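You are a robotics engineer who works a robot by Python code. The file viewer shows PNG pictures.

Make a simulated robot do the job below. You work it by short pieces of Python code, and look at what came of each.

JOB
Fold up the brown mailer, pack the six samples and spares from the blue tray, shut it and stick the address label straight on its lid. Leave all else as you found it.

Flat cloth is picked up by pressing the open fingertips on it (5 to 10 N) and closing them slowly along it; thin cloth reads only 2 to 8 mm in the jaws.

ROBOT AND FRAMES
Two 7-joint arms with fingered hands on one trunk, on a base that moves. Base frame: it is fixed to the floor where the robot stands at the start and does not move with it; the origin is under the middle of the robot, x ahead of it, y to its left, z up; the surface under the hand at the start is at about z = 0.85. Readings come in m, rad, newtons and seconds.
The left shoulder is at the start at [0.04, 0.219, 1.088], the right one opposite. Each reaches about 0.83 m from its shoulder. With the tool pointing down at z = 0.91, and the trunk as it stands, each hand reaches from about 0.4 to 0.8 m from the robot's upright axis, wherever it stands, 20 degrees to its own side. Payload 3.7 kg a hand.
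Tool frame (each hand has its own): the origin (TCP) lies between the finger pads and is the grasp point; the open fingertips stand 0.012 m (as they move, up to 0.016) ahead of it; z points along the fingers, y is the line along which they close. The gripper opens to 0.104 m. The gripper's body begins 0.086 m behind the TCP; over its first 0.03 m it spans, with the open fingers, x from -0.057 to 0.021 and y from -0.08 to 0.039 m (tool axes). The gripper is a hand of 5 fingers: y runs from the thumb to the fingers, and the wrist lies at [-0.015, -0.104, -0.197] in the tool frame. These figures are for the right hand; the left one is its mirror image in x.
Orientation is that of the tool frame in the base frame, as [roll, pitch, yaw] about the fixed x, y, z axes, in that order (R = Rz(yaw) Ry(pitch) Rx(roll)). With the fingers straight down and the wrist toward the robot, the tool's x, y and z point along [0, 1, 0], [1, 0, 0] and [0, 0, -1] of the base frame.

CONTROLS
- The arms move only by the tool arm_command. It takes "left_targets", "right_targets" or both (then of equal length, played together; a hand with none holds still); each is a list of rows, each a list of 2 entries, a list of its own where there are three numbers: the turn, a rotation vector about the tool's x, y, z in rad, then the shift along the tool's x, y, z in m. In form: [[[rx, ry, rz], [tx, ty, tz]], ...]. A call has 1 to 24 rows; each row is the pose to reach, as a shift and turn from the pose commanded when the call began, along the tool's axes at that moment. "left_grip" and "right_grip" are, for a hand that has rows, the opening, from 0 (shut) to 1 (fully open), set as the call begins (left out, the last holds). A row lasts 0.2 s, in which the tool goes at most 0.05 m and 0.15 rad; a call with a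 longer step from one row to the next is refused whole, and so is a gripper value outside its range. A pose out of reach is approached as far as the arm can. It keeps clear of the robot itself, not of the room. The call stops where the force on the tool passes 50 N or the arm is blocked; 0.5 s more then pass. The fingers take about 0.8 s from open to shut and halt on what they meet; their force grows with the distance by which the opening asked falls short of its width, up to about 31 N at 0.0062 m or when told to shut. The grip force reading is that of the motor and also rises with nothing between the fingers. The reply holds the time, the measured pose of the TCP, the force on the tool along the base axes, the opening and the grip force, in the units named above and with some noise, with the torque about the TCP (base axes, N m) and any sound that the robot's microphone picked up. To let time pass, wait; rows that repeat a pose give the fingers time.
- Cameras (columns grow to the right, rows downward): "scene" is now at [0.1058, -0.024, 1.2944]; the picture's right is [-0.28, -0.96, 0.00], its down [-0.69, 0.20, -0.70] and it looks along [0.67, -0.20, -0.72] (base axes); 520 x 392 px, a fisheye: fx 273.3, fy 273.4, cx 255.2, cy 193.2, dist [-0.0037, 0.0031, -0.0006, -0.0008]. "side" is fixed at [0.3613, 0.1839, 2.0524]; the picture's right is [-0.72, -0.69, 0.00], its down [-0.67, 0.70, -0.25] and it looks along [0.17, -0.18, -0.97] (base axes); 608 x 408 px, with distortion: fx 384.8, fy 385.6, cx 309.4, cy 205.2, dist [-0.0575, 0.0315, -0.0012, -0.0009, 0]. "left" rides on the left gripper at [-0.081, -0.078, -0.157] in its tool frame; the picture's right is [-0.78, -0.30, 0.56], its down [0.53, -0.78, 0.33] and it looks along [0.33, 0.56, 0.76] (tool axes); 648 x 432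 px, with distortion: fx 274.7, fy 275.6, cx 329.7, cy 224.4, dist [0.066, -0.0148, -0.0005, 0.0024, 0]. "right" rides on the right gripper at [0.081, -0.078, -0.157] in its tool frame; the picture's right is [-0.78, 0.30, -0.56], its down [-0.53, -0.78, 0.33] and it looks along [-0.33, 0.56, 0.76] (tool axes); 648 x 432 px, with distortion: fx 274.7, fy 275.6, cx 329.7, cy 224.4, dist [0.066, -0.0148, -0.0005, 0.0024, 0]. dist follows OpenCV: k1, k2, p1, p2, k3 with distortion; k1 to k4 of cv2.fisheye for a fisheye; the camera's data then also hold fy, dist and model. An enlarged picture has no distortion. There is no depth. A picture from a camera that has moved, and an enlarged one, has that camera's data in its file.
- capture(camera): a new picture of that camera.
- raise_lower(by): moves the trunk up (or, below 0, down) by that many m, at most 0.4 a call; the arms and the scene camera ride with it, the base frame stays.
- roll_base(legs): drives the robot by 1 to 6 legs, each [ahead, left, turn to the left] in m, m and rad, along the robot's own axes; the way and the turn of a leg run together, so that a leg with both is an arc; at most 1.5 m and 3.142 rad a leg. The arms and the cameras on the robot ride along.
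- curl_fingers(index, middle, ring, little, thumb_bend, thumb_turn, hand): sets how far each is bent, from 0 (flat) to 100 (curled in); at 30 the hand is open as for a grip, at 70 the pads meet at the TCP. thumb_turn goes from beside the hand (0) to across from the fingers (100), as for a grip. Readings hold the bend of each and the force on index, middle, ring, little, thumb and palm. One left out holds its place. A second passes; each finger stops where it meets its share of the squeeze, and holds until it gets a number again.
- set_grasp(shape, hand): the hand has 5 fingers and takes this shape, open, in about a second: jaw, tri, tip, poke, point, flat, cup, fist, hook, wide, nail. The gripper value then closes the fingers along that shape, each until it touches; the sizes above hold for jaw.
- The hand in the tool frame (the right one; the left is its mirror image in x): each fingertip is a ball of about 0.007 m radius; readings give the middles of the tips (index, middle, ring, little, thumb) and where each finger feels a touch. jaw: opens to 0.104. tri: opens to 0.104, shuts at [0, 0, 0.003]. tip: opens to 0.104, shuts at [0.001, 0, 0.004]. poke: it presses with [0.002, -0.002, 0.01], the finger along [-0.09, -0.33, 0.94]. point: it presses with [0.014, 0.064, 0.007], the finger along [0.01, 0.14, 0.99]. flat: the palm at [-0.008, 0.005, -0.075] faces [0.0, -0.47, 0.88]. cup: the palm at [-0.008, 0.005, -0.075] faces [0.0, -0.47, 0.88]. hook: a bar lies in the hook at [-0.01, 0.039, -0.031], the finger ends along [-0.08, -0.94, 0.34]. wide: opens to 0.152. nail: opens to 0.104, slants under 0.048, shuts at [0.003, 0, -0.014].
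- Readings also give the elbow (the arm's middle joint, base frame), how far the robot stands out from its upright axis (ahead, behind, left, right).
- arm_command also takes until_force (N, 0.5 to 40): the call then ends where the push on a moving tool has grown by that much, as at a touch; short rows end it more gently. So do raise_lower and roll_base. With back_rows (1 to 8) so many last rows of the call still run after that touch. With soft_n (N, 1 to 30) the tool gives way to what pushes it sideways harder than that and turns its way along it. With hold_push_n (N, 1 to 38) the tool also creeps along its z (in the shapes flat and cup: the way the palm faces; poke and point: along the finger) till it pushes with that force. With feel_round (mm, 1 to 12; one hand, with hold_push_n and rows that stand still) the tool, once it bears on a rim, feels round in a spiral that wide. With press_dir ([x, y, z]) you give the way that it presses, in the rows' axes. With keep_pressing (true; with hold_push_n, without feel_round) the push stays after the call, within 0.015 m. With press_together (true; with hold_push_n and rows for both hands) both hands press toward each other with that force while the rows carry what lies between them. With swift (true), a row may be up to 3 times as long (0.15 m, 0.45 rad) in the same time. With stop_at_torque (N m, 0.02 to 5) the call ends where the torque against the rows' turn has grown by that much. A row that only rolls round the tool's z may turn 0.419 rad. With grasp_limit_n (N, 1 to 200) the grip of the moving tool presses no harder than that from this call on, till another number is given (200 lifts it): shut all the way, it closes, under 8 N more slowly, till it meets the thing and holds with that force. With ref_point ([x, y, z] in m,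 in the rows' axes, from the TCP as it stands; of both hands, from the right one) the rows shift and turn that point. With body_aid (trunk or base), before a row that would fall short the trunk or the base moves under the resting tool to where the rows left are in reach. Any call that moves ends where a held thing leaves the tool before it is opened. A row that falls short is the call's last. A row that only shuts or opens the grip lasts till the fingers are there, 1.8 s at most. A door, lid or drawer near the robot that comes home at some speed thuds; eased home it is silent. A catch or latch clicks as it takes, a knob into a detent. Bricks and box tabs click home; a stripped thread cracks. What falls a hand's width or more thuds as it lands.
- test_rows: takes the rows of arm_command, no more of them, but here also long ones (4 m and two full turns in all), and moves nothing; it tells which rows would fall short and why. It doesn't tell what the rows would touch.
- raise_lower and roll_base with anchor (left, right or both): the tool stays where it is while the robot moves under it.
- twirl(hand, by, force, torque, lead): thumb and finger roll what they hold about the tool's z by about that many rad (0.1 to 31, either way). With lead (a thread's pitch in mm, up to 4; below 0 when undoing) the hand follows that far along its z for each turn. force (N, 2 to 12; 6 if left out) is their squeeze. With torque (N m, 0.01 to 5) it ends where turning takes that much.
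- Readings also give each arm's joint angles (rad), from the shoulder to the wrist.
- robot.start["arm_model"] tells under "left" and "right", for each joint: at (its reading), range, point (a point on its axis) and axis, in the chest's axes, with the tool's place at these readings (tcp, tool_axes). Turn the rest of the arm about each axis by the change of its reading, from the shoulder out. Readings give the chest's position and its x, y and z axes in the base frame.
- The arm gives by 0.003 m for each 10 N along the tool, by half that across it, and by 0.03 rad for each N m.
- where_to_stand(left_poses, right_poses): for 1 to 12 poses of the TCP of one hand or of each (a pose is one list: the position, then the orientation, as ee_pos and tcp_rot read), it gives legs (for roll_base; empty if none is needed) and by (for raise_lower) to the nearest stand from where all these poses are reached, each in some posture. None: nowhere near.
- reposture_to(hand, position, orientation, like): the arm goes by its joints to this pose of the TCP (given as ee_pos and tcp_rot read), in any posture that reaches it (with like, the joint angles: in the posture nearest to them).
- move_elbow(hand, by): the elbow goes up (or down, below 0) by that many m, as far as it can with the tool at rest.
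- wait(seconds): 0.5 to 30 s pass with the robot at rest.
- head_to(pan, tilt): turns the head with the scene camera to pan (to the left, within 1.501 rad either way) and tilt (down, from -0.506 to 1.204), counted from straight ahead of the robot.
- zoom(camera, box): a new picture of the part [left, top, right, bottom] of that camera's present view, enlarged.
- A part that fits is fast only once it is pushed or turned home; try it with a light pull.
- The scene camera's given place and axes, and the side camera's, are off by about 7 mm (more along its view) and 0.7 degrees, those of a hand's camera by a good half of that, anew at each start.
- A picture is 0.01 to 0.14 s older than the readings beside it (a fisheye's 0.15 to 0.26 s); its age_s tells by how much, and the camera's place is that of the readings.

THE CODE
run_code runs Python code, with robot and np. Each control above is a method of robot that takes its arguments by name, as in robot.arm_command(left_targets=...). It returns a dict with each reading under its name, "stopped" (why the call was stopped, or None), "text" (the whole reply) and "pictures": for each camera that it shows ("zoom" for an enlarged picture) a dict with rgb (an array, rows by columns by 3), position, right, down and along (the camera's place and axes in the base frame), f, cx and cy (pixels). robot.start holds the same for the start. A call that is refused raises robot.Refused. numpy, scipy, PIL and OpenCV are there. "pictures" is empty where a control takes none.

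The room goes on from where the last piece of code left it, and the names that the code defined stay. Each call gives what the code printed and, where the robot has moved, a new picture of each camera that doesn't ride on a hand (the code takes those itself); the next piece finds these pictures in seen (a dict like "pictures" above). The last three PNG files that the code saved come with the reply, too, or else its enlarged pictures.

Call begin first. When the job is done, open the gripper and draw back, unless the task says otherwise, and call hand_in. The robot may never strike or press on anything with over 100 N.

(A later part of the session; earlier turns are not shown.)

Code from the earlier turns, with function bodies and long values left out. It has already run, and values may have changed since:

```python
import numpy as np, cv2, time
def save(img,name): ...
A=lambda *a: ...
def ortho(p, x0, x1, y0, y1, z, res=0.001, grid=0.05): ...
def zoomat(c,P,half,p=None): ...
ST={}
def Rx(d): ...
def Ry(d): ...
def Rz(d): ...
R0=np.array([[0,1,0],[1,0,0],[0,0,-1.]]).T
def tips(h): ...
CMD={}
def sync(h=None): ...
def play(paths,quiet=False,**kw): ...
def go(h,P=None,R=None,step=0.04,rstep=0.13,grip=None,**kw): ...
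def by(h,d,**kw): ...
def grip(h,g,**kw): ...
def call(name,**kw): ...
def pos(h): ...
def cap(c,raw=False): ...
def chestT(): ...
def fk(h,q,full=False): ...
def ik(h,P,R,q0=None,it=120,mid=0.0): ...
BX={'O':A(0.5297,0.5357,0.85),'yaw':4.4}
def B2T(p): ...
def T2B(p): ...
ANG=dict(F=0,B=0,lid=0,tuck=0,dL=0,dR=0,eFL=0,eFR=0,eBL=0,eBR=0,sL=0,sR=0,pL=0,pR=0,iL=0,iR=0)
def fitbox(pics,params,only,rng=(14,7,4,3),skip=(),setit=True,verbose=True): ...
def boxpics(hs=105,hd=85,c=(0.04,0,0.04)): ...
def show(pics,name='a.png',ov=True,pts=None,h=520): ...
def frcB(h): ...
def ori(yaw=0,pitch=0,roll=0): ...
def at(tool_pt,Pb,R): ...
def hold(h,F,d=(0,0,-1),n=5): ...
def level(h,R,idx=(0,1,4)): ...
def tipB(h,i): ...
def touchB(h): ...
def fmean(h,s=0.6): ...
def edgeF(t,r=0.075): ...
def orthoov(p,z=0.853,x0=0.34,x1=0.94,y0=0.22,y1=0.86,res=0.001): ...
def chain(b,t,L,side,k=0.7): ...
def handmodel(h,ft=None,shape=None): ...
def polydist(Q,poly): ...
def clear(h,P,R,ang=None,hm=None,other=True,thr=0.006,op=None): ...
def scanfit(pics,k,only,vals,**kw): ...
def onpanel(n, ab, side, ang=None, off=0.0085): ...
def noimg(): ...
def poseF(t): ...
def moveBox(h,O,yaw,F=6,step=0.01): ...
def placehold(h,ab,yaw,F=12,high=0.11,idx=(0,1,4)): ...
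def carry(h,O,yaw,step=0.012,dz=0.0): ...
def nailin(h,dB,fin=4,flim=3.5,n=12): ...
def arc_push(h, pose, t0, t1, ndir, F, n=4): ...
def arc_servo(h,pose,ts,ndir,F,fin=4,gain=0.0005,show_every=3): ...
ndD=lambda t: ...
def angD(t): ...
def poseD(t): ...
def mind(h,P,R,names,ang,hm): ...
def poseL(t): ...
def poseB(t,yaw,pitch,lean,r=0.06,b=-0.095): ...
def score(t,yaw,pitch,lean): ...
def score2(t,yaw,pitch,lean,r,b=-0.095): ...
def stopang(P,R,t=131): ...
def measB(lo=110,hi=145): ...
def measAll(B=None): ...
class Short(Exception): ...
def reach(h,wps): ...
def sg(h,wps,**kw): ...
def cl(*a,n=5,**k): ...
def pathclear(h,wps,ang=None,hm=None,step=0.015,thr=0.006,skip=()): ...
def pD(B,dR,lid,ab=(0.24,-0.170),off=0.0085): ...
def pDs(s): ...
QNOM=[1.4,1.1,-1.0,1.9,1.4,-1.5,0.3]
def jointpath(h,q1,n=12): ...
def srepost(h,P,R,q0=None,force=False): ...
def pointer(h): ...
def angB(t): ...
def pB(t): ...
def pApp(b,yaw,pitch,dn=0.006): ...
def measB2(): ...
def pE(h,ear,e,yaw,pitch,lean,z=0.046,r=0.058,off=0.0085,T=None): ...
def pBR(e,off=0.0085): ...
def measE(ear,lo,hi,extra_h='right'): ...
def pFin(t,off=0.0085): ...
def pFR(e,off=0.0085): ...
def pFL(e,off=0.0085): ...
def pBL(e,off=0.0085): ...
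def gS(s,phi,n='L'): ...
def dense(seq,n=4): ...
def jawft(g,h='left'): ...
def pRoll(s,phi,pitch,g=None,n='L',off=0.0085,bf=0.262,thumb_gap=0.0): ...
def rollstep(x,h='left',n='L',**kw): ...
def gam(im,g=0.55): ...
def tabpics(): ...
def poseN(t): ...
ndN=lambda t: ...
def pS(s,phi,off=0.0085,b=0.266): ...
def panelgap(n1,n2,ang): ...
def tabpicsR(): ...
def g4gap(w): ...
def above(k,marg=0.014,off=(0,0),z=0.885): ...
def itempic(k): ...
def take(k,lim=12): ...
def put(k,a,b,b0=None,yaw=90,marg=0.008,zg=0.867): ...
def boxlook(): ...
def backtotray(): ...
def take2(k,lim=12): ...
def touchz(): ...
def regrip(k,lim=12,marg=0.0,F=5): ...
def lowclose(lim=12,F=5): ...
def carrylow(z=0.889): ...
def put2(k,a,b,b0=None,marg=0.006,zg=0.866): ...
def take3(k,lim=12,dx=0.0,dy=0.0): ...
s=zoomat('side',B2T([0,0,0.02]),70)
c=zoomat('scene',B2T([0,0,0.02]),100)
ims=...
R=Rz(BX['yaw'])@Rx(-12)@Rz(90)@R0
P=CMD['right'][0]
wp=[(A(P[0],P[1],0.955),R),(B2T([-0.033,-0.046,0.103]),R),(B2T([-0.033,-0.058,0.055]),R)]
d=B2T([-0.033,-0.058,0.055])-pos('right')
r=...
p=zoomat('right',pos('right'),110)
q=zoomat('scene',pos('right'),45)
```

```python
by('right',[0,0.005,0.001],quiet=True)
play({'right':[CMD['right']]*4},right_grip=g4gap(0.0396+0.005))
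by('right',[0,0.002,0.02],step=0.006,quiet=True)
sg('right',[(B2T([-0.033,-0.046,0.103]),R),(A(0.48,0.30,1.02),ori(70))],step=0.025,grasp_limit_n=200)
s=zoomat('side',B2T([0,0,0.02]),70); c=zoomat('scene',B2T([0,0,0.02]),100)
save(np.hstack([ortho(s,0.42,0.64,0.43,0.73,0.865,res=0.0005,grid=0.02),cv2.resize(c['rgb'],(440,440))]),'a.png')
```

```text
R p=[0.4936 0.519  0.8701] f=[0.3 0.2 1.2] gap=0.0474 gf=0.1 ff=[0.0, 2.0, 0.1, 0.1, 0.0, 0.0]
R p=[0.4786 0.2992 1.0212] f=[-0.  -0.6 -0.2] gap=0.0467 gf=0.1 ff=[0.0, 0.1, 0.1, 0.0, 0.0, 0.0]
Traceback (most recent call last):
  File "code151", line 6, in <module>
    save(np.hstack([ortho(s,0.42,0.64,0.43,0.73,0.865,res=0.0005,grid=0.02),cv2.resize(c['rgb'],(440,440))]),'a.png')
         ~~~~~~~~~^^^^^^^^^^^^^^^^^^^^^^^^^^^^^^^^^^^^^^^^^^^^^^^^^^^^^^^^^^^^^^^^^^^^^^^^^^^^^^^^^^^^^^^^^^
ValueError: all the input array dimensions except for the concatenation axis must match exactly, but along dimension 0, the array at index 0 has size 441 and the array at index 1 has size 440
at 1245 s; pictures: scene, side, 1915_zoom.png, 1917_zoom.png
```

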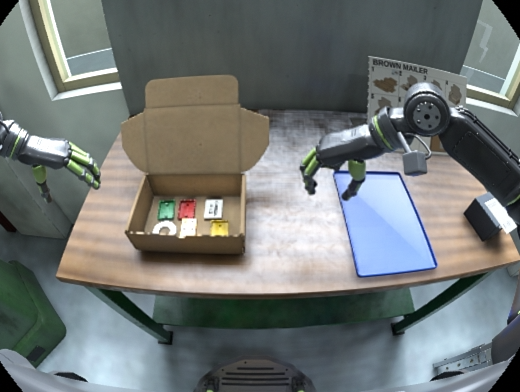

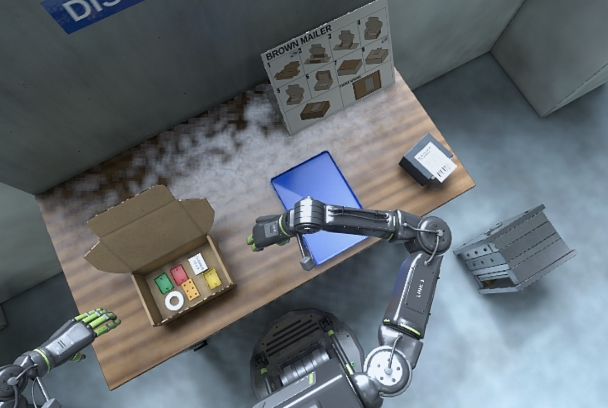

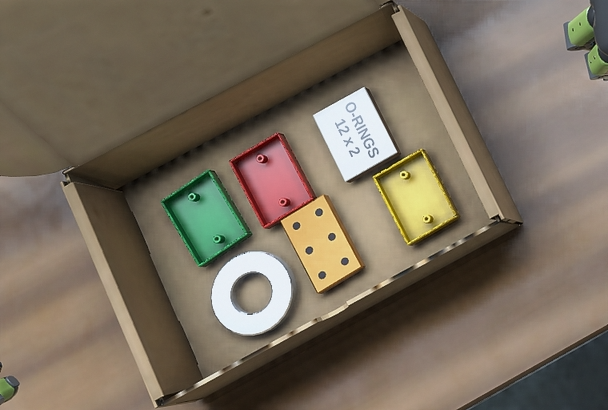

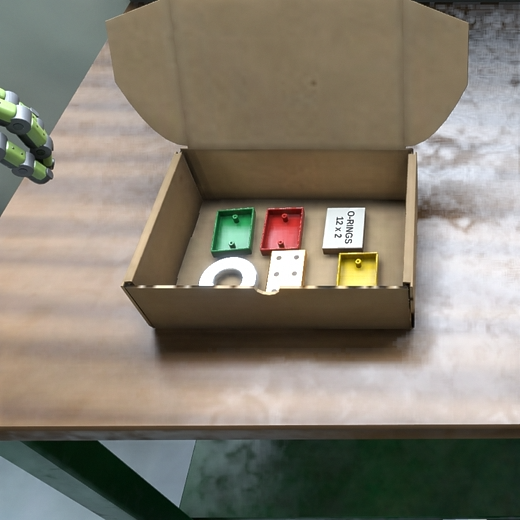

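```python
z=zoomat('scene',A(0.85,-0.03,0.97),60); save(gam(z['rgb'],0.9),'b.png')
call('roll_base',legs=[[0.0,0.147,0.0]],anchor='both'); sync()
print(chestT()[0], ST['trunk travel left (down, up)'])
pics=boxpics(c=(0.06,0,0.09))
fitbox(pics,['lid','dL','dR','tuck','y','yaw'],['tuck','dL','dR','F'])
show(pics,'a.png')
```

```text
[0.051  0.5766 1.1897] [-0.427, 0.044]
fit [0.527  0.5815 0.85  ] 0.32 {'lid': np.float64(-27.0), 'dL': np.float64(-0.9), 'dR': np.float64(8.5), 'tuck': np.float64(-1.5)} n 277 inl 0.82
at 1252 s; pictures: scene, side, b.png, a.png
```

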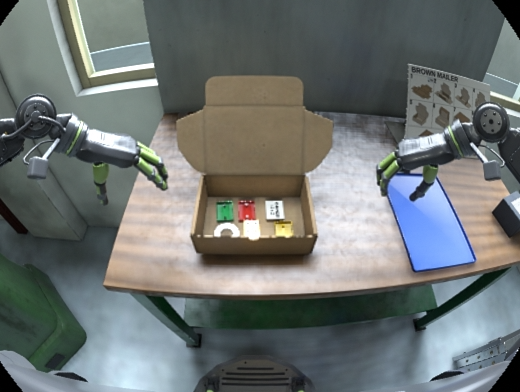

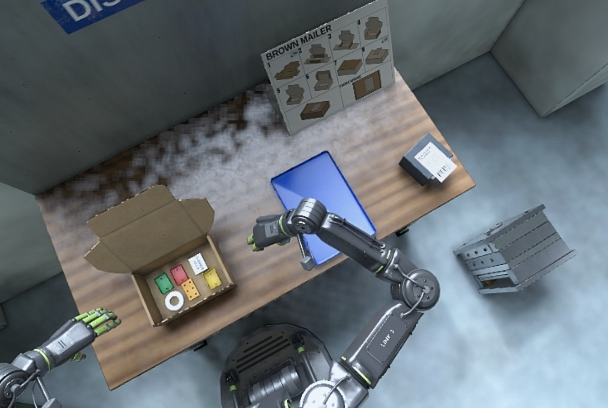

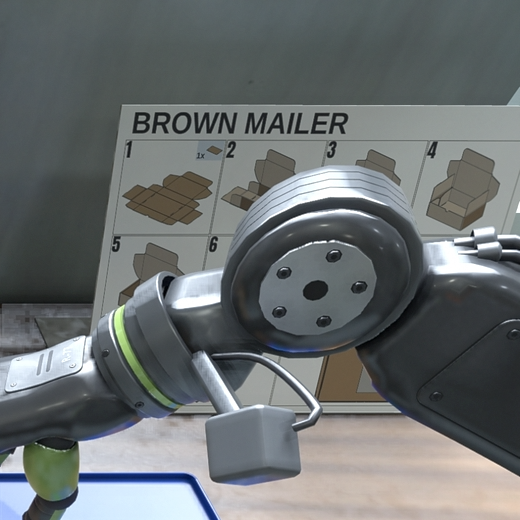

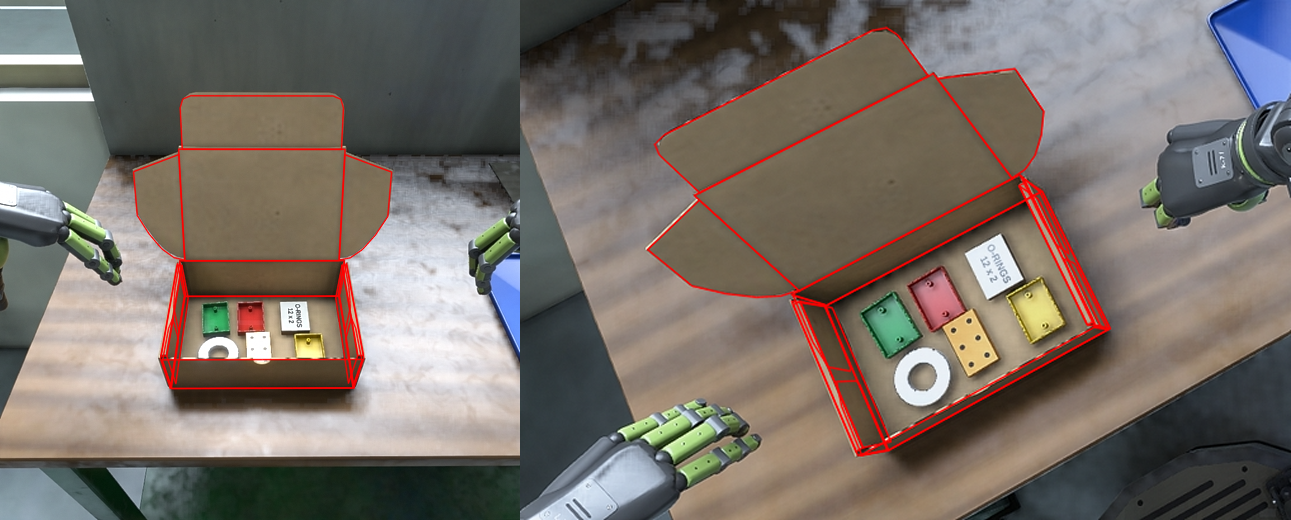

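```python
src='''
def lidang(th): return 180-th-ANG['B']
def theta(): return 180-ANG['B']-ANG['lid']
def lidpt(s,b,th=None,off=0.0,side=1,**kw):
    g=dict(kw)
    if th is not None: g['lid']=lidang(th)
    return onpanel('lid',(0.157+s,b),side,g,off=off)
'''
open('/workdir/lib12.py','w').write(src); exec(src)
print(theta())
grip('left',0.75,quiet=True); hmL=handmodel('left'); print(ST['left_fingertips'])
for pitch in (0,-8,-15):
  for b in (0.03,0.06):
    R=ori(0,pitch)
    P=B2T(lidpt(0.158,b)); Pa=B2T(lidpt(0.255,b))+A(-0.0,0,0)
    print(pitch,b,P.round(3),cl('left',P,R,hm=hmL,thr=0.012),cl('left',Pa,R,hm=hmL,thr=0.012),reach('left',[(A(0.55,0.66,1.15),R),(Pa,R),(P,R)])[1][:110])
```

```text
121.64672466656904
[[-0.0065, 0.0481, 0.0028], [0.0111, 0.0458, 0.0041], [0.0271, 0.0468, 0.0001], [0.0433, 0.0482, -0.0138], [-0.0005, -0.0475, 0.0032]]
0 0.03 [0.698 0.612 1.061] {'indexP|tuck': -3.7, 'littleP|tuck': -3.6, 'ringP|tuck': -1.0, 'middleP|tuck': -0.2, 'littleM|tuck': 4.9} {} left hand would fall short: row 1, 2, 3 (row 1: joint 3, 7 at its end (1 is at the shoulder); short by 0.141 m
0 0.06 [0.698 0.642 1.061] {'indexP|tuck': -3.7, 'littleP|tuck': -1.7, 'ringP|tuck': -1.0, 'middleP|tuck': -0.2, 'littleM|tuck': 5.6} {} left hand would fall short: row 1, 2, 3 (row 1: joint 3, 7 at its end (1 is at the shoulder); short by 0.141 m
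-8 0.03 [0.698 0.612 1.061] {'littleP|tuck': -0.8, 'indexP|tuck': 0.8, 'ringP|tuck': 2.9, 'palm|tuck': 4.0, 'middleP|tuck': 4.7} {} left hand would fall short: row 1, 2, 3 (row 1: joint 3, 7 at its end (1 is at the shoulder); short by 0.136 m
-8 0.06 [0.698 0.642 1.061] {'littleP|tuck': 0.7, 'indexP|tuck': 0.8, 'ringP|tuck': 2.9, 'palm|tuck': 4.0, 'middleP|tuck': 4.7} {} left hand would fall short: row 1, 2, 3 (row 1: joint 3, 7 at its end (1 is at the shoulder); short by 0.136 m
-15 0.03 [0.698 0.612 1.061] {'palm|tuck': 1.9, 'littleP|tuck': 2.7, 'indexP|tuck': 5.6, 'ringP|tuck': 7.6, 'middleP|tuck': 9.7} {} left hand would fall short: row 1, 2, 3 (row 1: joint 3, 7 at its end (1 is at the shoulder); short by 0.136 m
-15 0.06 [0.698 0.642 1.061] {'palm|tuck': 2.2, 'littleP|tuck': 4.0, 'indexP|tuck': 5.6, 'ringP|tuck': 7.6, 'middleP|tuck': 9.7} {} left hand would fall short: row 1, 2, 3 (row 1: joint 3, 7 at its end (1 is at the shoulder); short by 0.136 m
at 1254 s; pictures: scene, side
```

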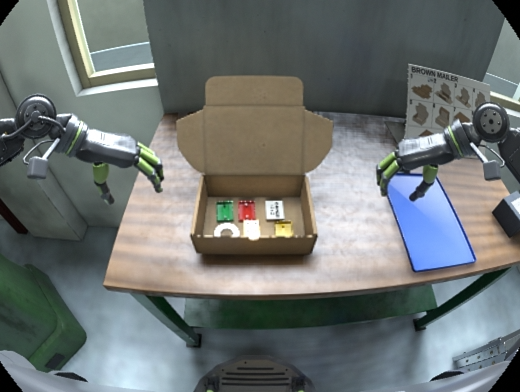

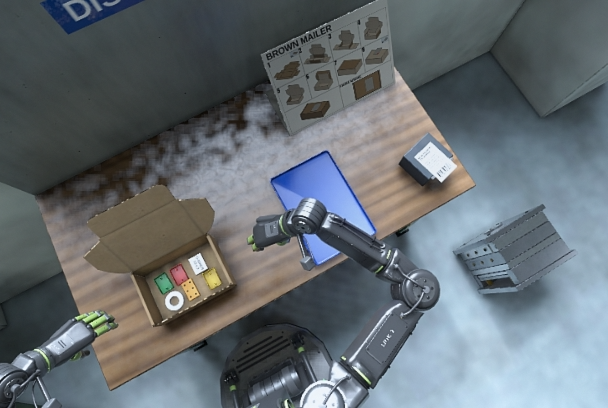

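```python
print(ST['left_joint angles'],ST['right_joint angles'],QNOM)
import inspect
for h in ('left','right'):
    print(h,fk(h,QNOM)[0], fk(h,QNOM)[1].round(2).tolist())
for th,s,pitch in [(121.6,0.25,0),(121.6,0.25,10),(121.6,0.21,0),(121.6,0.21,10),(121.6,0.158,-12),(100,0.205,0),(100,0.158,0),(100,0.158,8)]:
    P=B2T(lidpt(s,0.04,th)); R=ori(0,pitch)
    q,e=ik('left',P,R,q0=QNOM,mid=0.1); print(th,s,pitch,P.round(3),q.round(2),round(e,4))
```

```text
[1.955, 1.215, -1.909, 1.957, -1.091, 0.979, 2.538] [1.234, 1.246, -1.068, 1.841, 1.911, -1.26, -0.689] [1.4, 1.1, -1.0, 1.9, 1.4, -1.5, 0.3]
left [0.5247 0.8571 1.087 ] [[0.42, 0.9, -0.07], [0.9, -0.41, 0.1], [0.06, -0.11, -0.99]]
right [0.522  0.2925 1.0869] [[-0.41, 0.91, -0.07], [0.91, 0.41, -0.1], [-0.06, -0.11, -0.99]]
121.6 0.25 0 [0.746 0.623 1.139] [ 1.71  0.01 -1.16  0.63  0.95 -1.38  0.58] 0.0
121.6 0.25 10 [0.746 0.623 1.139] [ 1.64  0.15 -1.2   0.98  0.83 -1.33  0.79] 0.0
121.6 0.21 0 [0.725 0.623 1.105] [ 1.63  0.13 -1.23  0.92  0.96 -1.41  0.74] 0.0
121.6 0.21 10 [0.725 0.623 1.105] [ 1.57  0.23 -1.24  1.17  0.79 -1.36  0.9 ] 0.0
121.6 0.158 -12 [0.698 0.622 1.061] [ 1.6   0.1  -1.25  0.82  1.09 -1.49  0.69] 0.0
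100 0.205 0 [0.65  0.622 1.128] [ 1.71  0.31 -1.34  1.35  1.09 -1.53  1.  ] 0.0
100 0.158 0 [0.642 0.622 1.082] [ 1.62  0.34 -1.35  1.45  1.02 -1.5   1.07] 0.0
100 0.158 8 [0.642 0.622 1.082] [ 1.57  0.38 -1.34  1.59  0.85 -1.49  1.15] 0.0
at 1254 s; pictures: none, as the robot has not moved
```

```python
srepost('left',A(0.50,0.83,1.10),ori(-20))
srepost('right',A(0.50,0.28,1.08),ori(30))
tipR=pointer('right'); print(ST['right_fingertips'])
grip('left',0.85,quiet=True); hmL=handmodel('left')
R=ori(0,-12); R1=ori(0,5)
wL=[(A(0.60,0.66,1.15),R1),(B2T(lidpt(0.255,0.04))+A(-0.012,0,0.004),R1),(B2T(lidpt(0.21,0.04))+A(-0.006,0,0),ori(0,-3)),(B2T(lidpt(0.157,0.04)),R)]
print(pathclear('left',wL,thr=0.012),reach('left',wL))
```

```text
[ 1.457   1.1839 -1.0508  2.0771  1.4027 -1.3995  0.5388] ({}, np.float64(1.019), array([0.4686, 0.6968, 1.0303]), array([0.6252, 0.83  , 1.2643]))
L p=[0.4991 0.8288 1.0984] f=[-0.   0.1  0.1] gap=0.0763 gf=0.1 ff=[0.1, 0.0, 0.0, 0.0, 0.0, 0.0] [1.477, 1.182, -1.054, 2.08, 1.412, -1.415, 0.546]
[ 1.3097  1.2752 -0.9439  1.9727  1.5543 -1.3081  0.1496] ({}, np.float64(1.007), array([0.4777, 0.28  , 1.0183]), array([0.5   , 0.2993, 1.08  ]))
R p=[0.5001 0.279  1.0803] f=[0.5 0.5 0. ] gap=0.0467 gf=0.1 ff=[0.0, 0.0, 0.0, 0.1, 0.0, 0.0] [1.386, 1.29, -1.026, 1.97, 1.574, -1.292, 0.145]
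[[0.0137, 0.0628, 0.0003], [-0.0101, -0.0069, -0.0573], [-0.0255, -0.01, -0.0626], [-0.0364, -0.0085, -0.0666], [0.0107, 0.036, -0.0342]]
{'littleP|tuck': 1.1, 'palm|tuck': 1.4, 'indexP|tuck': 2.3, 'ringP|tuck': 5.0, 'middleP|tuck': 7.0} (True, 'every row is in reach')
at 1264 s; pictures: scene, side
```

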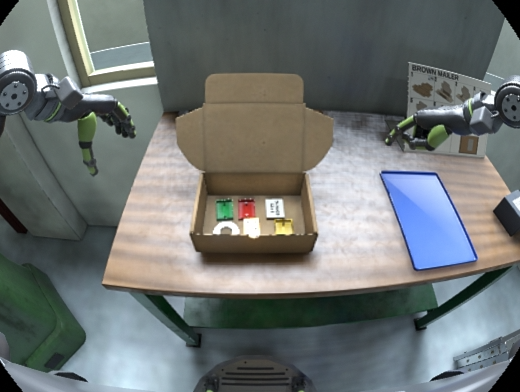

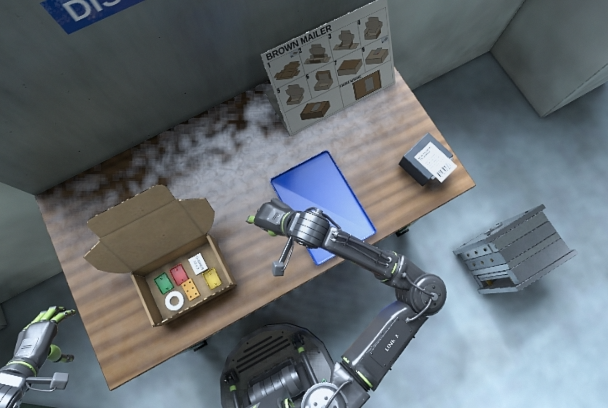

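```python
sg('left',wL[:3],step=0.025)
r=go('left',B2T(lidpt(0.159,0.04)),R,step=0.008,until_force=2.5)
print(frcB('left'))
p=cap('left'); q=cap('right'); show([p,q],'b.png',h=432)
pics=boxpics(c=(0.08,0,0.12)); show(pics)
```

```text
L p=[0.7185 0.6218 1.1054] f=[-0.1 -0.  -0.8] gap=0.0886 gf=0.1 ff=[0.0, 0.0, 0.0, 0.0, 0.0, 0.0]
L p=[0.6985 0.621  1.0625] f=[ 0.6 -0.2 -0.4] gap=0.0886 gf=0.0 ff=[0.0, 0.1, 0.1, 0.5, 0.0, 0.1]
[ 0.5957 -0.2349 -0.4   ]
at 1271 s; pictures: scene, side, b.png, a.png
```

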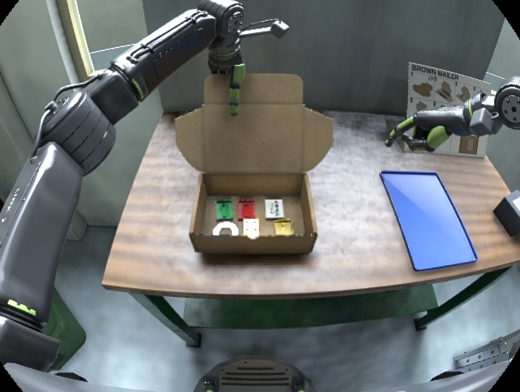

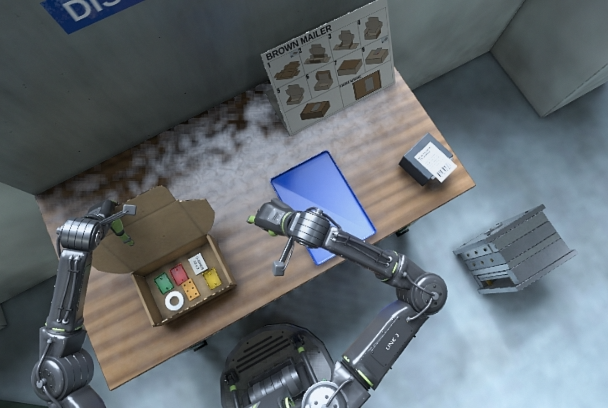

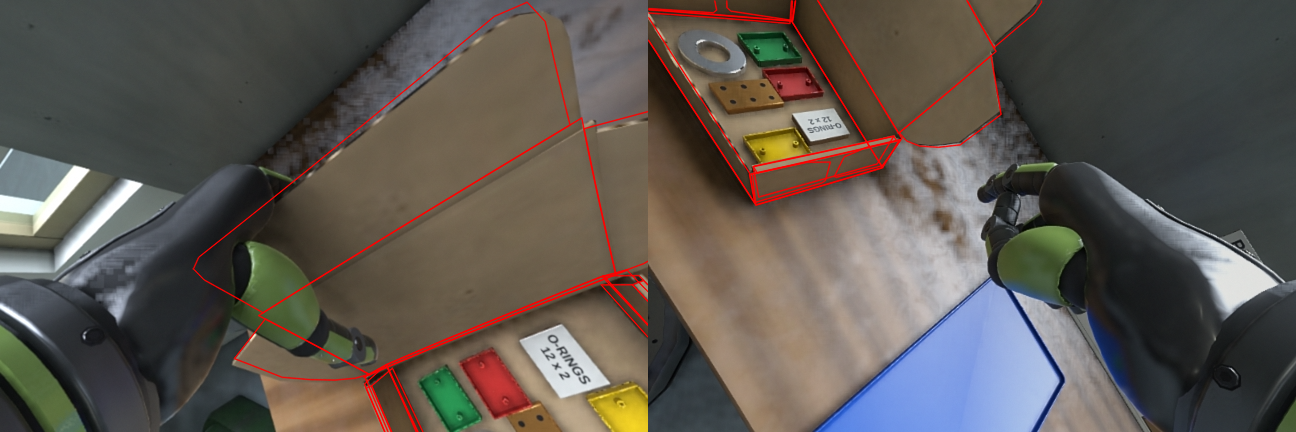

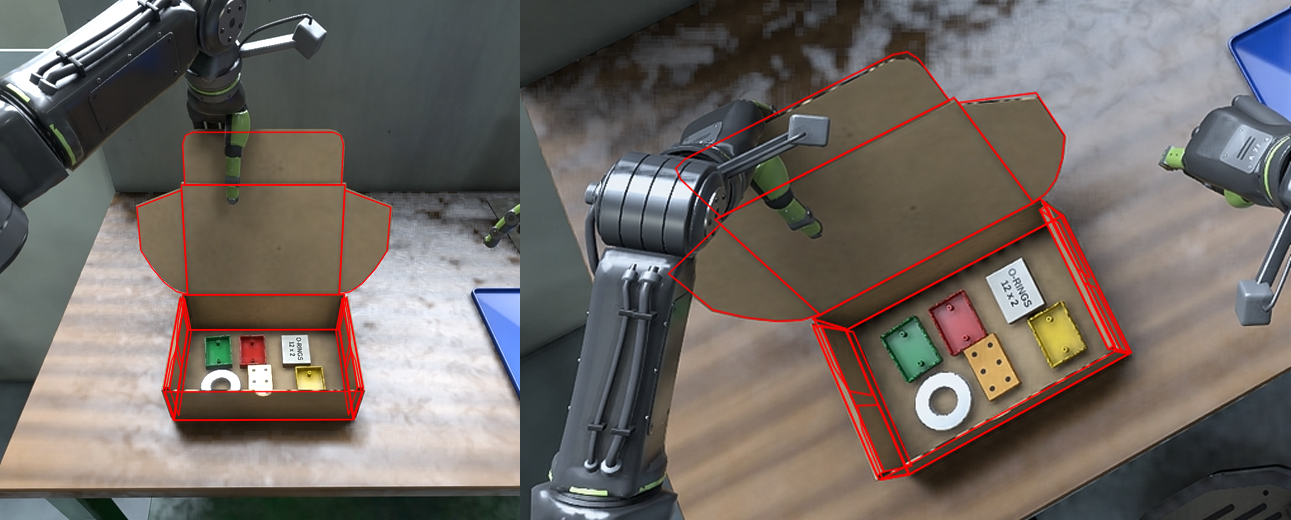

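```python
play({'left':[CMD['left']]*8},left_grip=0.0,grasp_limit_n=6)
print(frcB('left'),ST['left_touch'])
path=[(B2T(lidpt(0.159,0.04,th)),ori(0,np.interp(th,[102,121.6],[-7,-12]))) for th in np.linspace(119,102,9)]
r=play({'left':path}); print(frcB('left'))
play({'left':[CMD['left']]*4},left_grip=0.0,grasp_limit_n=15); print(fmean('left'),ST['left_touch'])
ANG['lid']=lidang(102)
pics=list(boxpics(c=(0.08,0,0.12)))+[cap('right'),cap('left')]
fitbox(pics,['lid','dL','dR','tuck','B'],['tuck','dL','dR'])
show(pics[2:],'b.png',h=432); show(pics[:2])
```

```text
L p=[0.6983 0.6212 1.0624] f=[-0.6 -0.3  0.7] gap=0.0031 gf=6.0 ff=[0.6, 0.9, 3.0, 0.0, 4.8, 0.1]
[-0.6395 -0.3018  0.7   ] [[-0.0059, -0.0026, 0.0026], [0.0114, -0.0027, 0.001], [0.0278, -0.0028, 0.0004], None, [0.0, -0.0067, 0.0037]]
L p=[0.6474 0.6238 1.0823] f=[ 0.1 -0.1 -1.4] gap=0.0011 gf=5.8 ff=[1.0, 1.9, 2.5, 0.0, 4.6, 0.1]
[ 0.125  -0.0661 -1.4   ]
L p=[0.6479 0.6236 1.0824] f=[-0.3 -0.7 -1.7] gap=0.0018 gf=15.1 ff=[4.3, 4.4, 3.8, 0.0, 12.2, 0.0]
[ 0.2   1.74 -1.2 ] [[-0.0045, -0.0035, 0.0032], [0.0096, -0.0036, 0.0034], [0.0283, -0.0022, -0.0007], None, [0.0002, -0.0061, 0.0028]]
fit [0.527  0.5815 0.85  ] 0.32 {'lid': np.float64(-7.5), 'dL': np.float64(6.7), 'dR': np.float64(14.5), 'tuck': np.float64(-0.3), 'B': np.float64(86.1)} n 250 inl 0.73
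at 1280 s; pictures: scene, side, b.png, a.png
```

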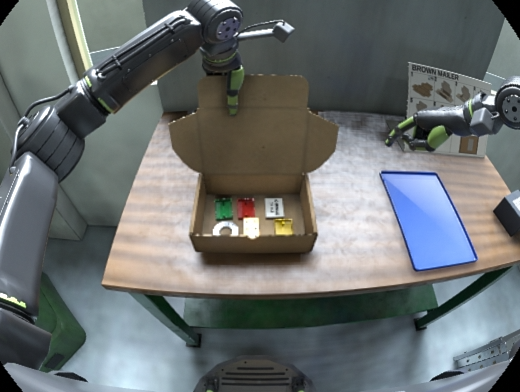

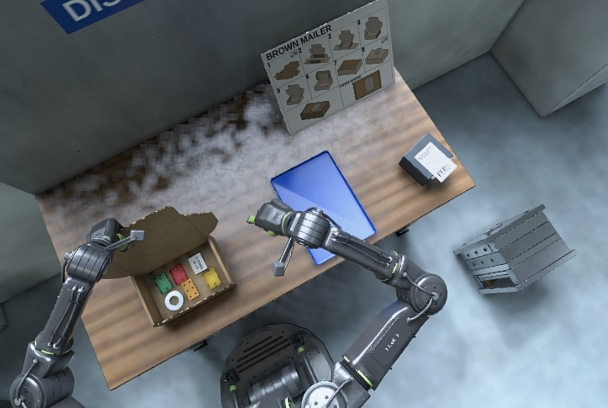

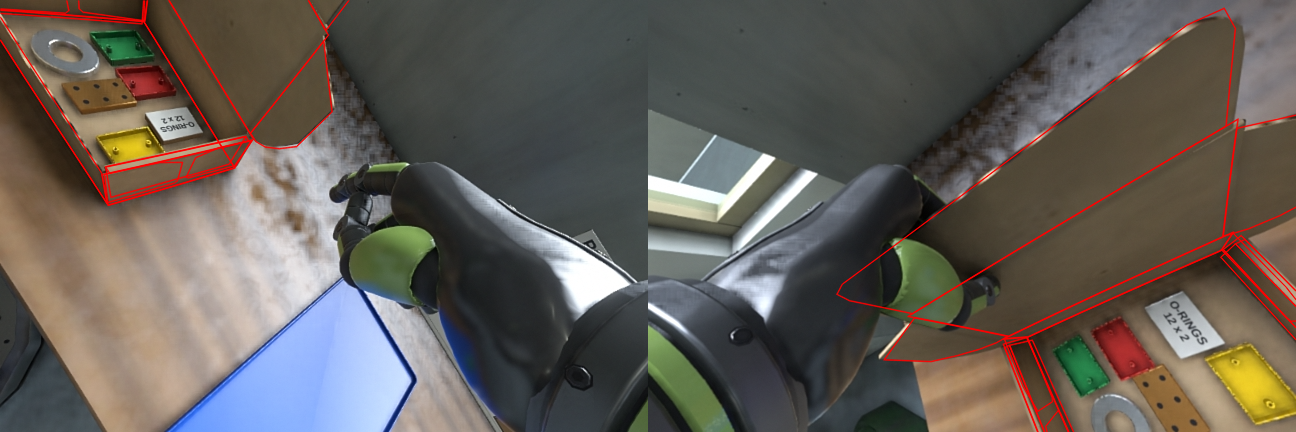

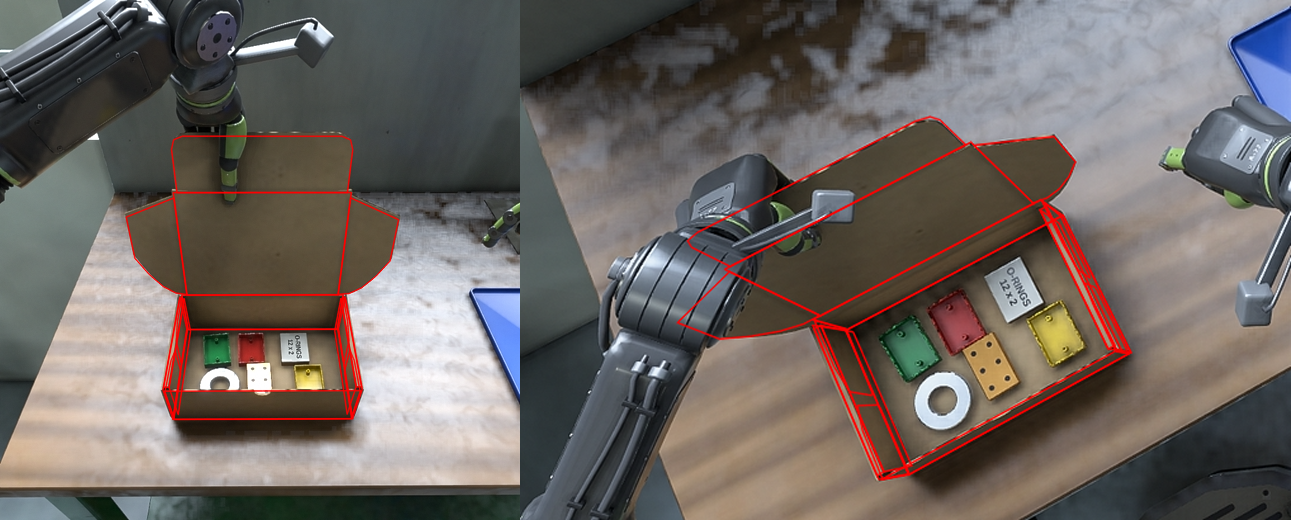

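```python
src='''
def dustpose(h,psi,R,tip,s=0.108,d=0.05,off=0.0085):
    n='dR' if h=='right' else 'dL'; sg_=-1 if h=='right' else 1
    return at(tip,onpanel(n,(0.157+s,sg_*(0.115+d)),-1,{n:psi},off=off),R),R
def oriS(h,yaw,pitch,lean):
    # lean: upper part of the hand leans outward (to its own side)
    m=1 if h=='right' else -1
    return Rz(BX['yaw'])@Rx(m*lean)@Ry(-pitch)@Rz(m*yaw)@R0
'''
open('/workdir/lib12.py','a').write(src); exec(src)
hmR=handmodel('right')
for psi in (10,60,90,120):
    best=[]
    for yaw in (30,50,70,90):
        for pitch in (-20,-10,0,10):
            for lean in (10,25,40):
                R=oriS('right',yaw,pitch,lean); P,_=dustpose('right',psi,R,tipR)
                c=clear('right',P,R,{'dR':psi},hm=hmR,thr=0.03); c.pop('index|dR',None)
                m1=c.pop('indexM|dR',30); m2=min(list(c.values())+[30])
                q,e=ik('right',P,R,q0=QNOM)
                if e<0.002 and q[3]>0.5: best.append((round(min(m1*3,m2),1),yaw,pitch,lean,m1,m2))
    best.sort(reverse=True); print(psi,best[:7])
```

```text
10 [(17.4, 50, -20, 40, 6.1, 17.4), (15.6, 30, -20, 40, 6.8, 15.6), (14.5, 50, -20, 25, 5.1, 14.5), (12.0, 30, -10, 40, 4.0, 13.0), (10.7, 30, -20, 25, 5.8, 10.7), (10.6, 50, -20, 10, 4.2, 10.6), (9.6, 50, -10, 40, 3.2, 13.5)]
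60 [(27.9, 50, -20, 40, 9.3, 28.1), (27.9, 30, -20, 40, 10.2, 27.9), (25.9, 30, -10, 40, 9.4, 25.9), (25.5, 70, -20, 40, 8.5, 28.2), (25.5, 50, -10, 40, 8.5, 26.2), (23.1, 30, 0, 40, 8.3, 23.1), (22.8, 70, -10, 40, 7.6, 26.4)]
90 [(28.8, 30, 0, 40, 9.6, 28.9), (28.5, 30, 10, 40, 9.8, 28.5), (27.3, 30, -10, 40, 9.1, 28.3), (27.0, 50, 10, 40, 9.0, 28.7), (26.7, 50, 0, 40, 8.9, 28.9), (25.2, 50, -10, 40, 8.4, 28.2), (24.9, 70, 10, 40, 8.3, 28.6)]
120 [(29.4, 30, 10, 40, 9.8, 30), (28.2, 90, 10, 40, 9.4, 29.6), (28.2, 50, 10, 40, 9.4, 30), (27.9, 70, 10, 40, 9.3, 30), (24.3, 30, 0, 40, 8.1, 27.7), (24.0, 90, 0, 40, 8.0, 26.1), (23.4, 50, 0, 40, 7.8, 27.3)]
at 1280 s; pictures: none, as the robot has not moved
```

```python
src='''
def dustR(h,psi): return oriS(h,40,np.interp(psi,[10,120],[-17,10]),35)
def dustsweep(h,tip,p0,p1,stepdeg=5):
    n='dR' if h=='right' else 'dL'
    path=[dustpose(h,p,dustR(h,p),tip) for p in np.linspace(p0,p1,int(abs(p1-p0)/stepdeg)+2)[1:]]
    r=play({h:path},quiet=True); o='left' if h=='right' else 'right'
    print(p1,frcB(h).round(1),ST[h+'_finger forces'],'other',frcB(o).round(1))
    return r
'''
open('/workdir/lib12.py','a').write(src); exec(src)
R=dustR('right',0)
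w=[dustpose('right',0,R,tipR,s=0.13,d=0.15,off=0.0),dustpose('right',0,R,tipR,d=0.095,off=0.018),dustpose('right',0,R,tipR,off=0.012)]
print(pathclear('right',w,thr=0.01),reach('right',w+[dustpose('right',p,dustR('right',p),tipR) for p in (30,60,90,120)]))
sg('right',w,step=0.025)
for p0,p1 in ((0,30),(30,50),(50,70)): dustsweep('right',tipR,p0,p1)
ANG['dR']=70
pics=list(boxpics(c=(0.08,0,0.12)))+[cap('right'),cap('left')]
show(pics[2:],'b.png',h=432); show(pics[:2])
```

```text
{} (True, 'every row is in reach')
R p=[0.6115 0.369  1.0094] f=[-0.2 -0.1 -0.2] gap=0.0275 gf=0.1 ff=[0.0, 0.1, 0.0, 0.1, 0.0, 0.0]
30 [ 0.8 -0.9 -1.2] [1.3, 0.0, 0.0, 0.1, 0.0, 0.0] other [-0.2 -0.1 -0.4]
50 [ 0.5 -2.9  0.1] [2.4, 0.1, 0.0, 0.0, 0.0, 0.0] other [-1.1  1.  -1.4]
70 [ 0.9 -3.1  0.4] [2.8, 0.1, 0.1, 0.0, 0.1, 0.0] other [-0.9  2.5 -1.5]
at 1288 s; pictures: scene, side, b.png, a.png
```

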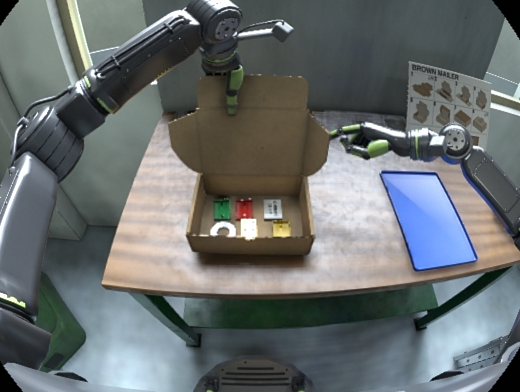

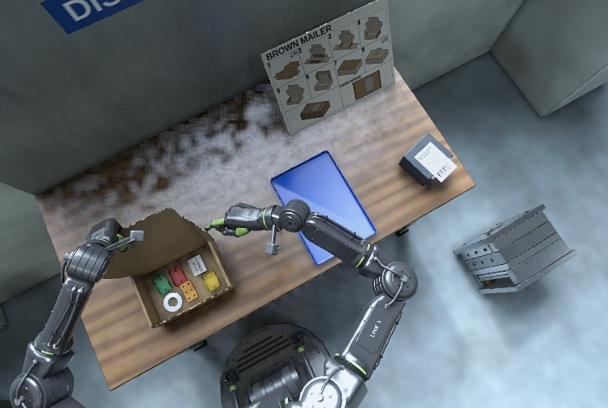

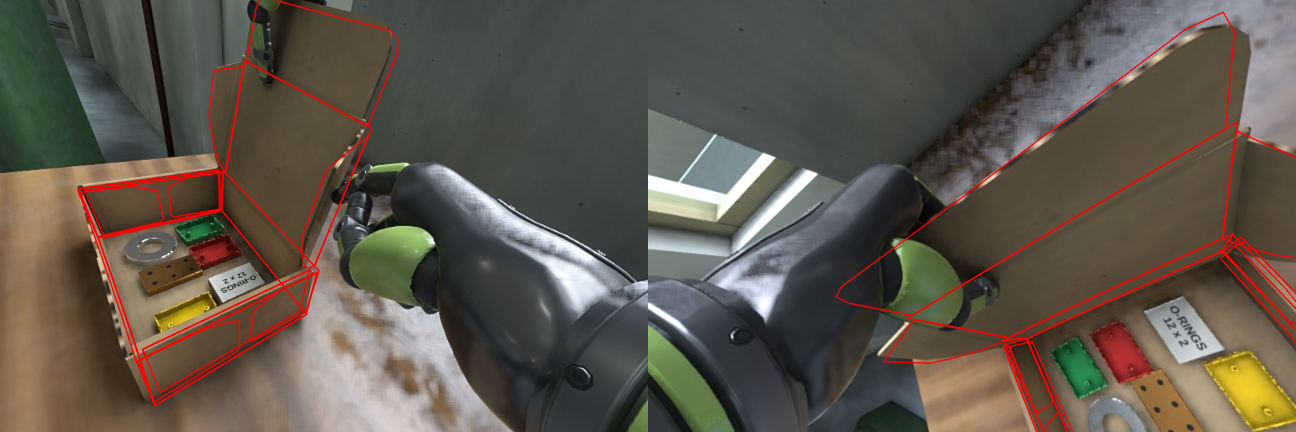

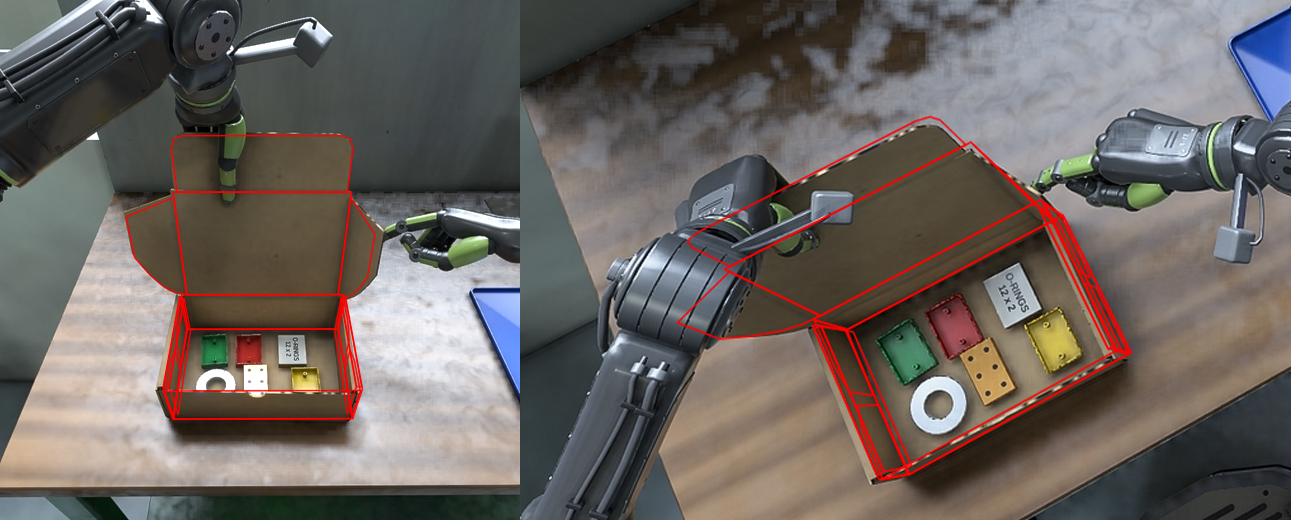

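```python
src='''
def refit(params=('x','y','yaw','lid','dL','dR','tuck'),only=('tuck','dL','dR','F'),cams=('right','left'),sh=True,rng=(10,6,4,3)):
    pics=list(boxpics(c=(0.05,0,0.10)))+[cap(c) for c in cams]
    fitbox(pics,list(params),list(only),rng=rng)
    if sh:
        if cams: show(pics[2:],'b.png',h=432)
        show(pics[:2])
    return pics
'''
open('/workdir/lib12.py','a').write(src); exec(src)
ANG['dR']=64; refit(sh=False)
dustsweep('right',tipR,ANG['dR']+4,95); ANG['dR']=90; refit(sh=False)
dustsweep('right',tipR,ANG['dR']+4,112); ANG['dR']=107; _=refit()
```

```text
fit [0.5234 0.5874 0.85  ] -1.13 {'lid': np.float64(-8.6), 'dL': np.float64(5.3), 'dR': np.float64(52.4), 'tuck': np.float64(1.3)} n 395 inl 0.75
95 [ 0.  -2.5 -0.5] [2.5, 0.0, 0.0, 0.0, 0.1, 0.0] other [-0.9  2.3 -0.6]
fit [0.5201 0.588  0.85  ] -2.09 {'lid': np.float64(-6.6), 'dL': np.float64(2.8), 'dR': np.float64(92.7), 'tuck': np.float64(-9.1)} n 400 inl 0.78
112 [ 0.2 -2.   0.8] [1.8, 0.1, 0.0, 0.1, 0.0, 0.0] other [-0.2  2.  -1.2]
fit [0.521  0.5876 0.85  ] -1.75 {'lid': np.float64(-6.6), 'dL': np.float64(1.4), 'dR': np.float64(109.5), 'tuck': np.float64(-8.3)} n 417 inl 0.71
at 1291 s; pictures: scene, side, b.png, a.png
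```

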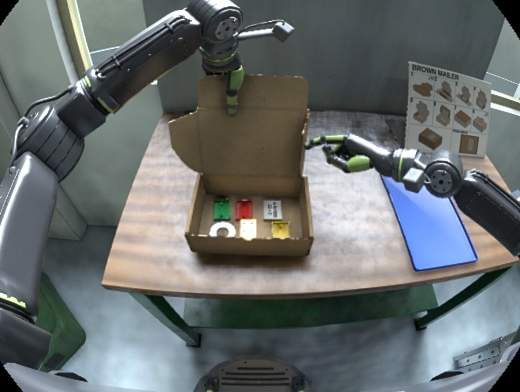

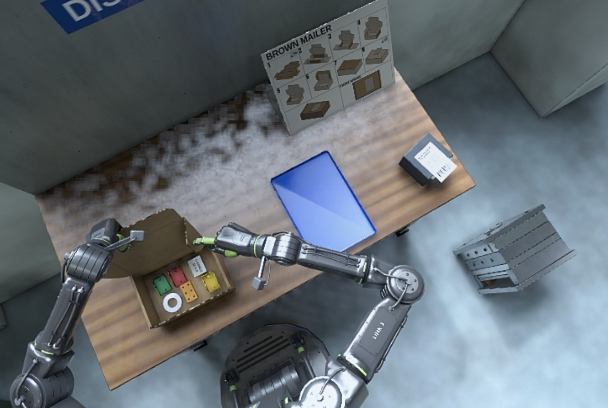

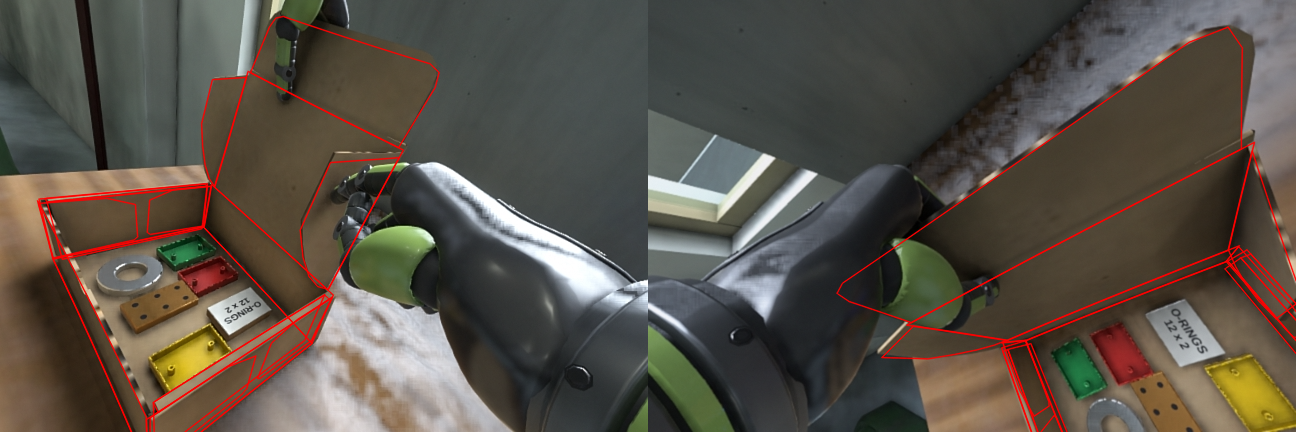

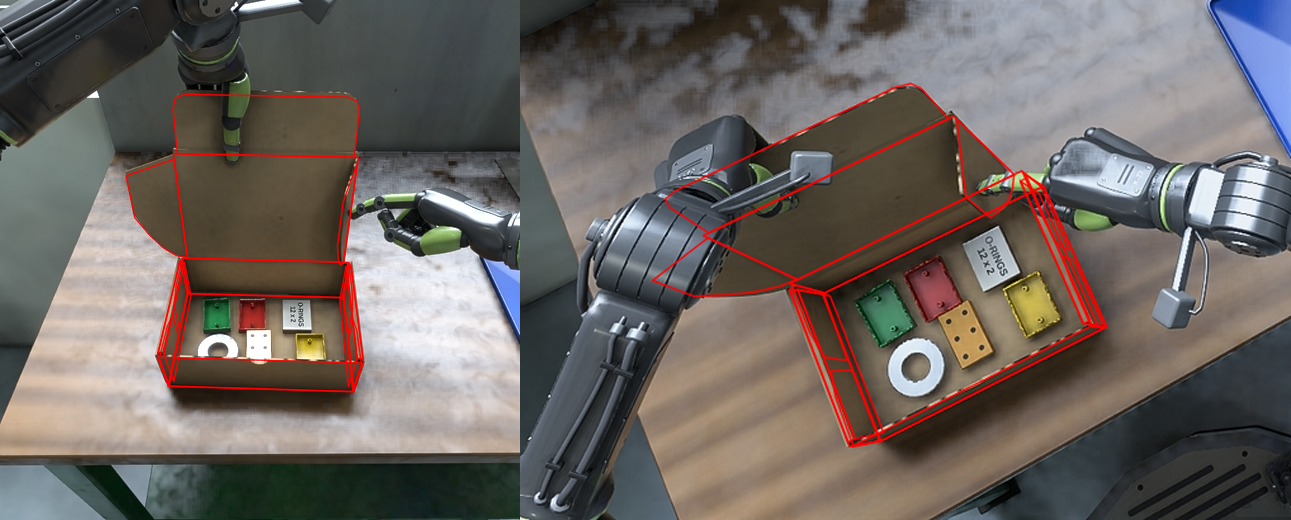

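```python
dustsweep('right',tipR,112,119); ANG['dR']=116; refit(params=('dR','yaw','y'),sh=False)
mx=ANG['dR']
dustsweep('right',tipR,119,62)
pics=list(boxpics(c=(0.05,0,0.10)))+[cap('right'),cap('left')]
scanfit(pics,'dR',['dR'],np.arange(60,110,1.0)); _=refit(params=('dR','yaw','x','y'))
print(mx,ANG['dR'])
```

```text
119 [ 0.2 -1.8 -0.7] [2.1, 0.0, 0.0, 0.0, 0.0, 0.1] other [-0.3  2.7 -1.1]
fit [0.521  0.5874 0.85  ] -1.68 {'dR': np.float64(117.1)} n 420 inl 0.67
62 [-0.4  0.2 -0.3] [0.0, 0.1, 0.0, 0.1, 0.0, 0.0] other [-0.2  1.4 -1.5]
scan dR 77.0 1.499 median 0.912
fit [0.5223 0.5868 0.85  ] -1.83 {'dR': np.float64(76.2)} n 402 inl 0.7
117.10827730362844 76.20687149724952
at 1295 s; pictures: scene, side, b.png, a.png
```

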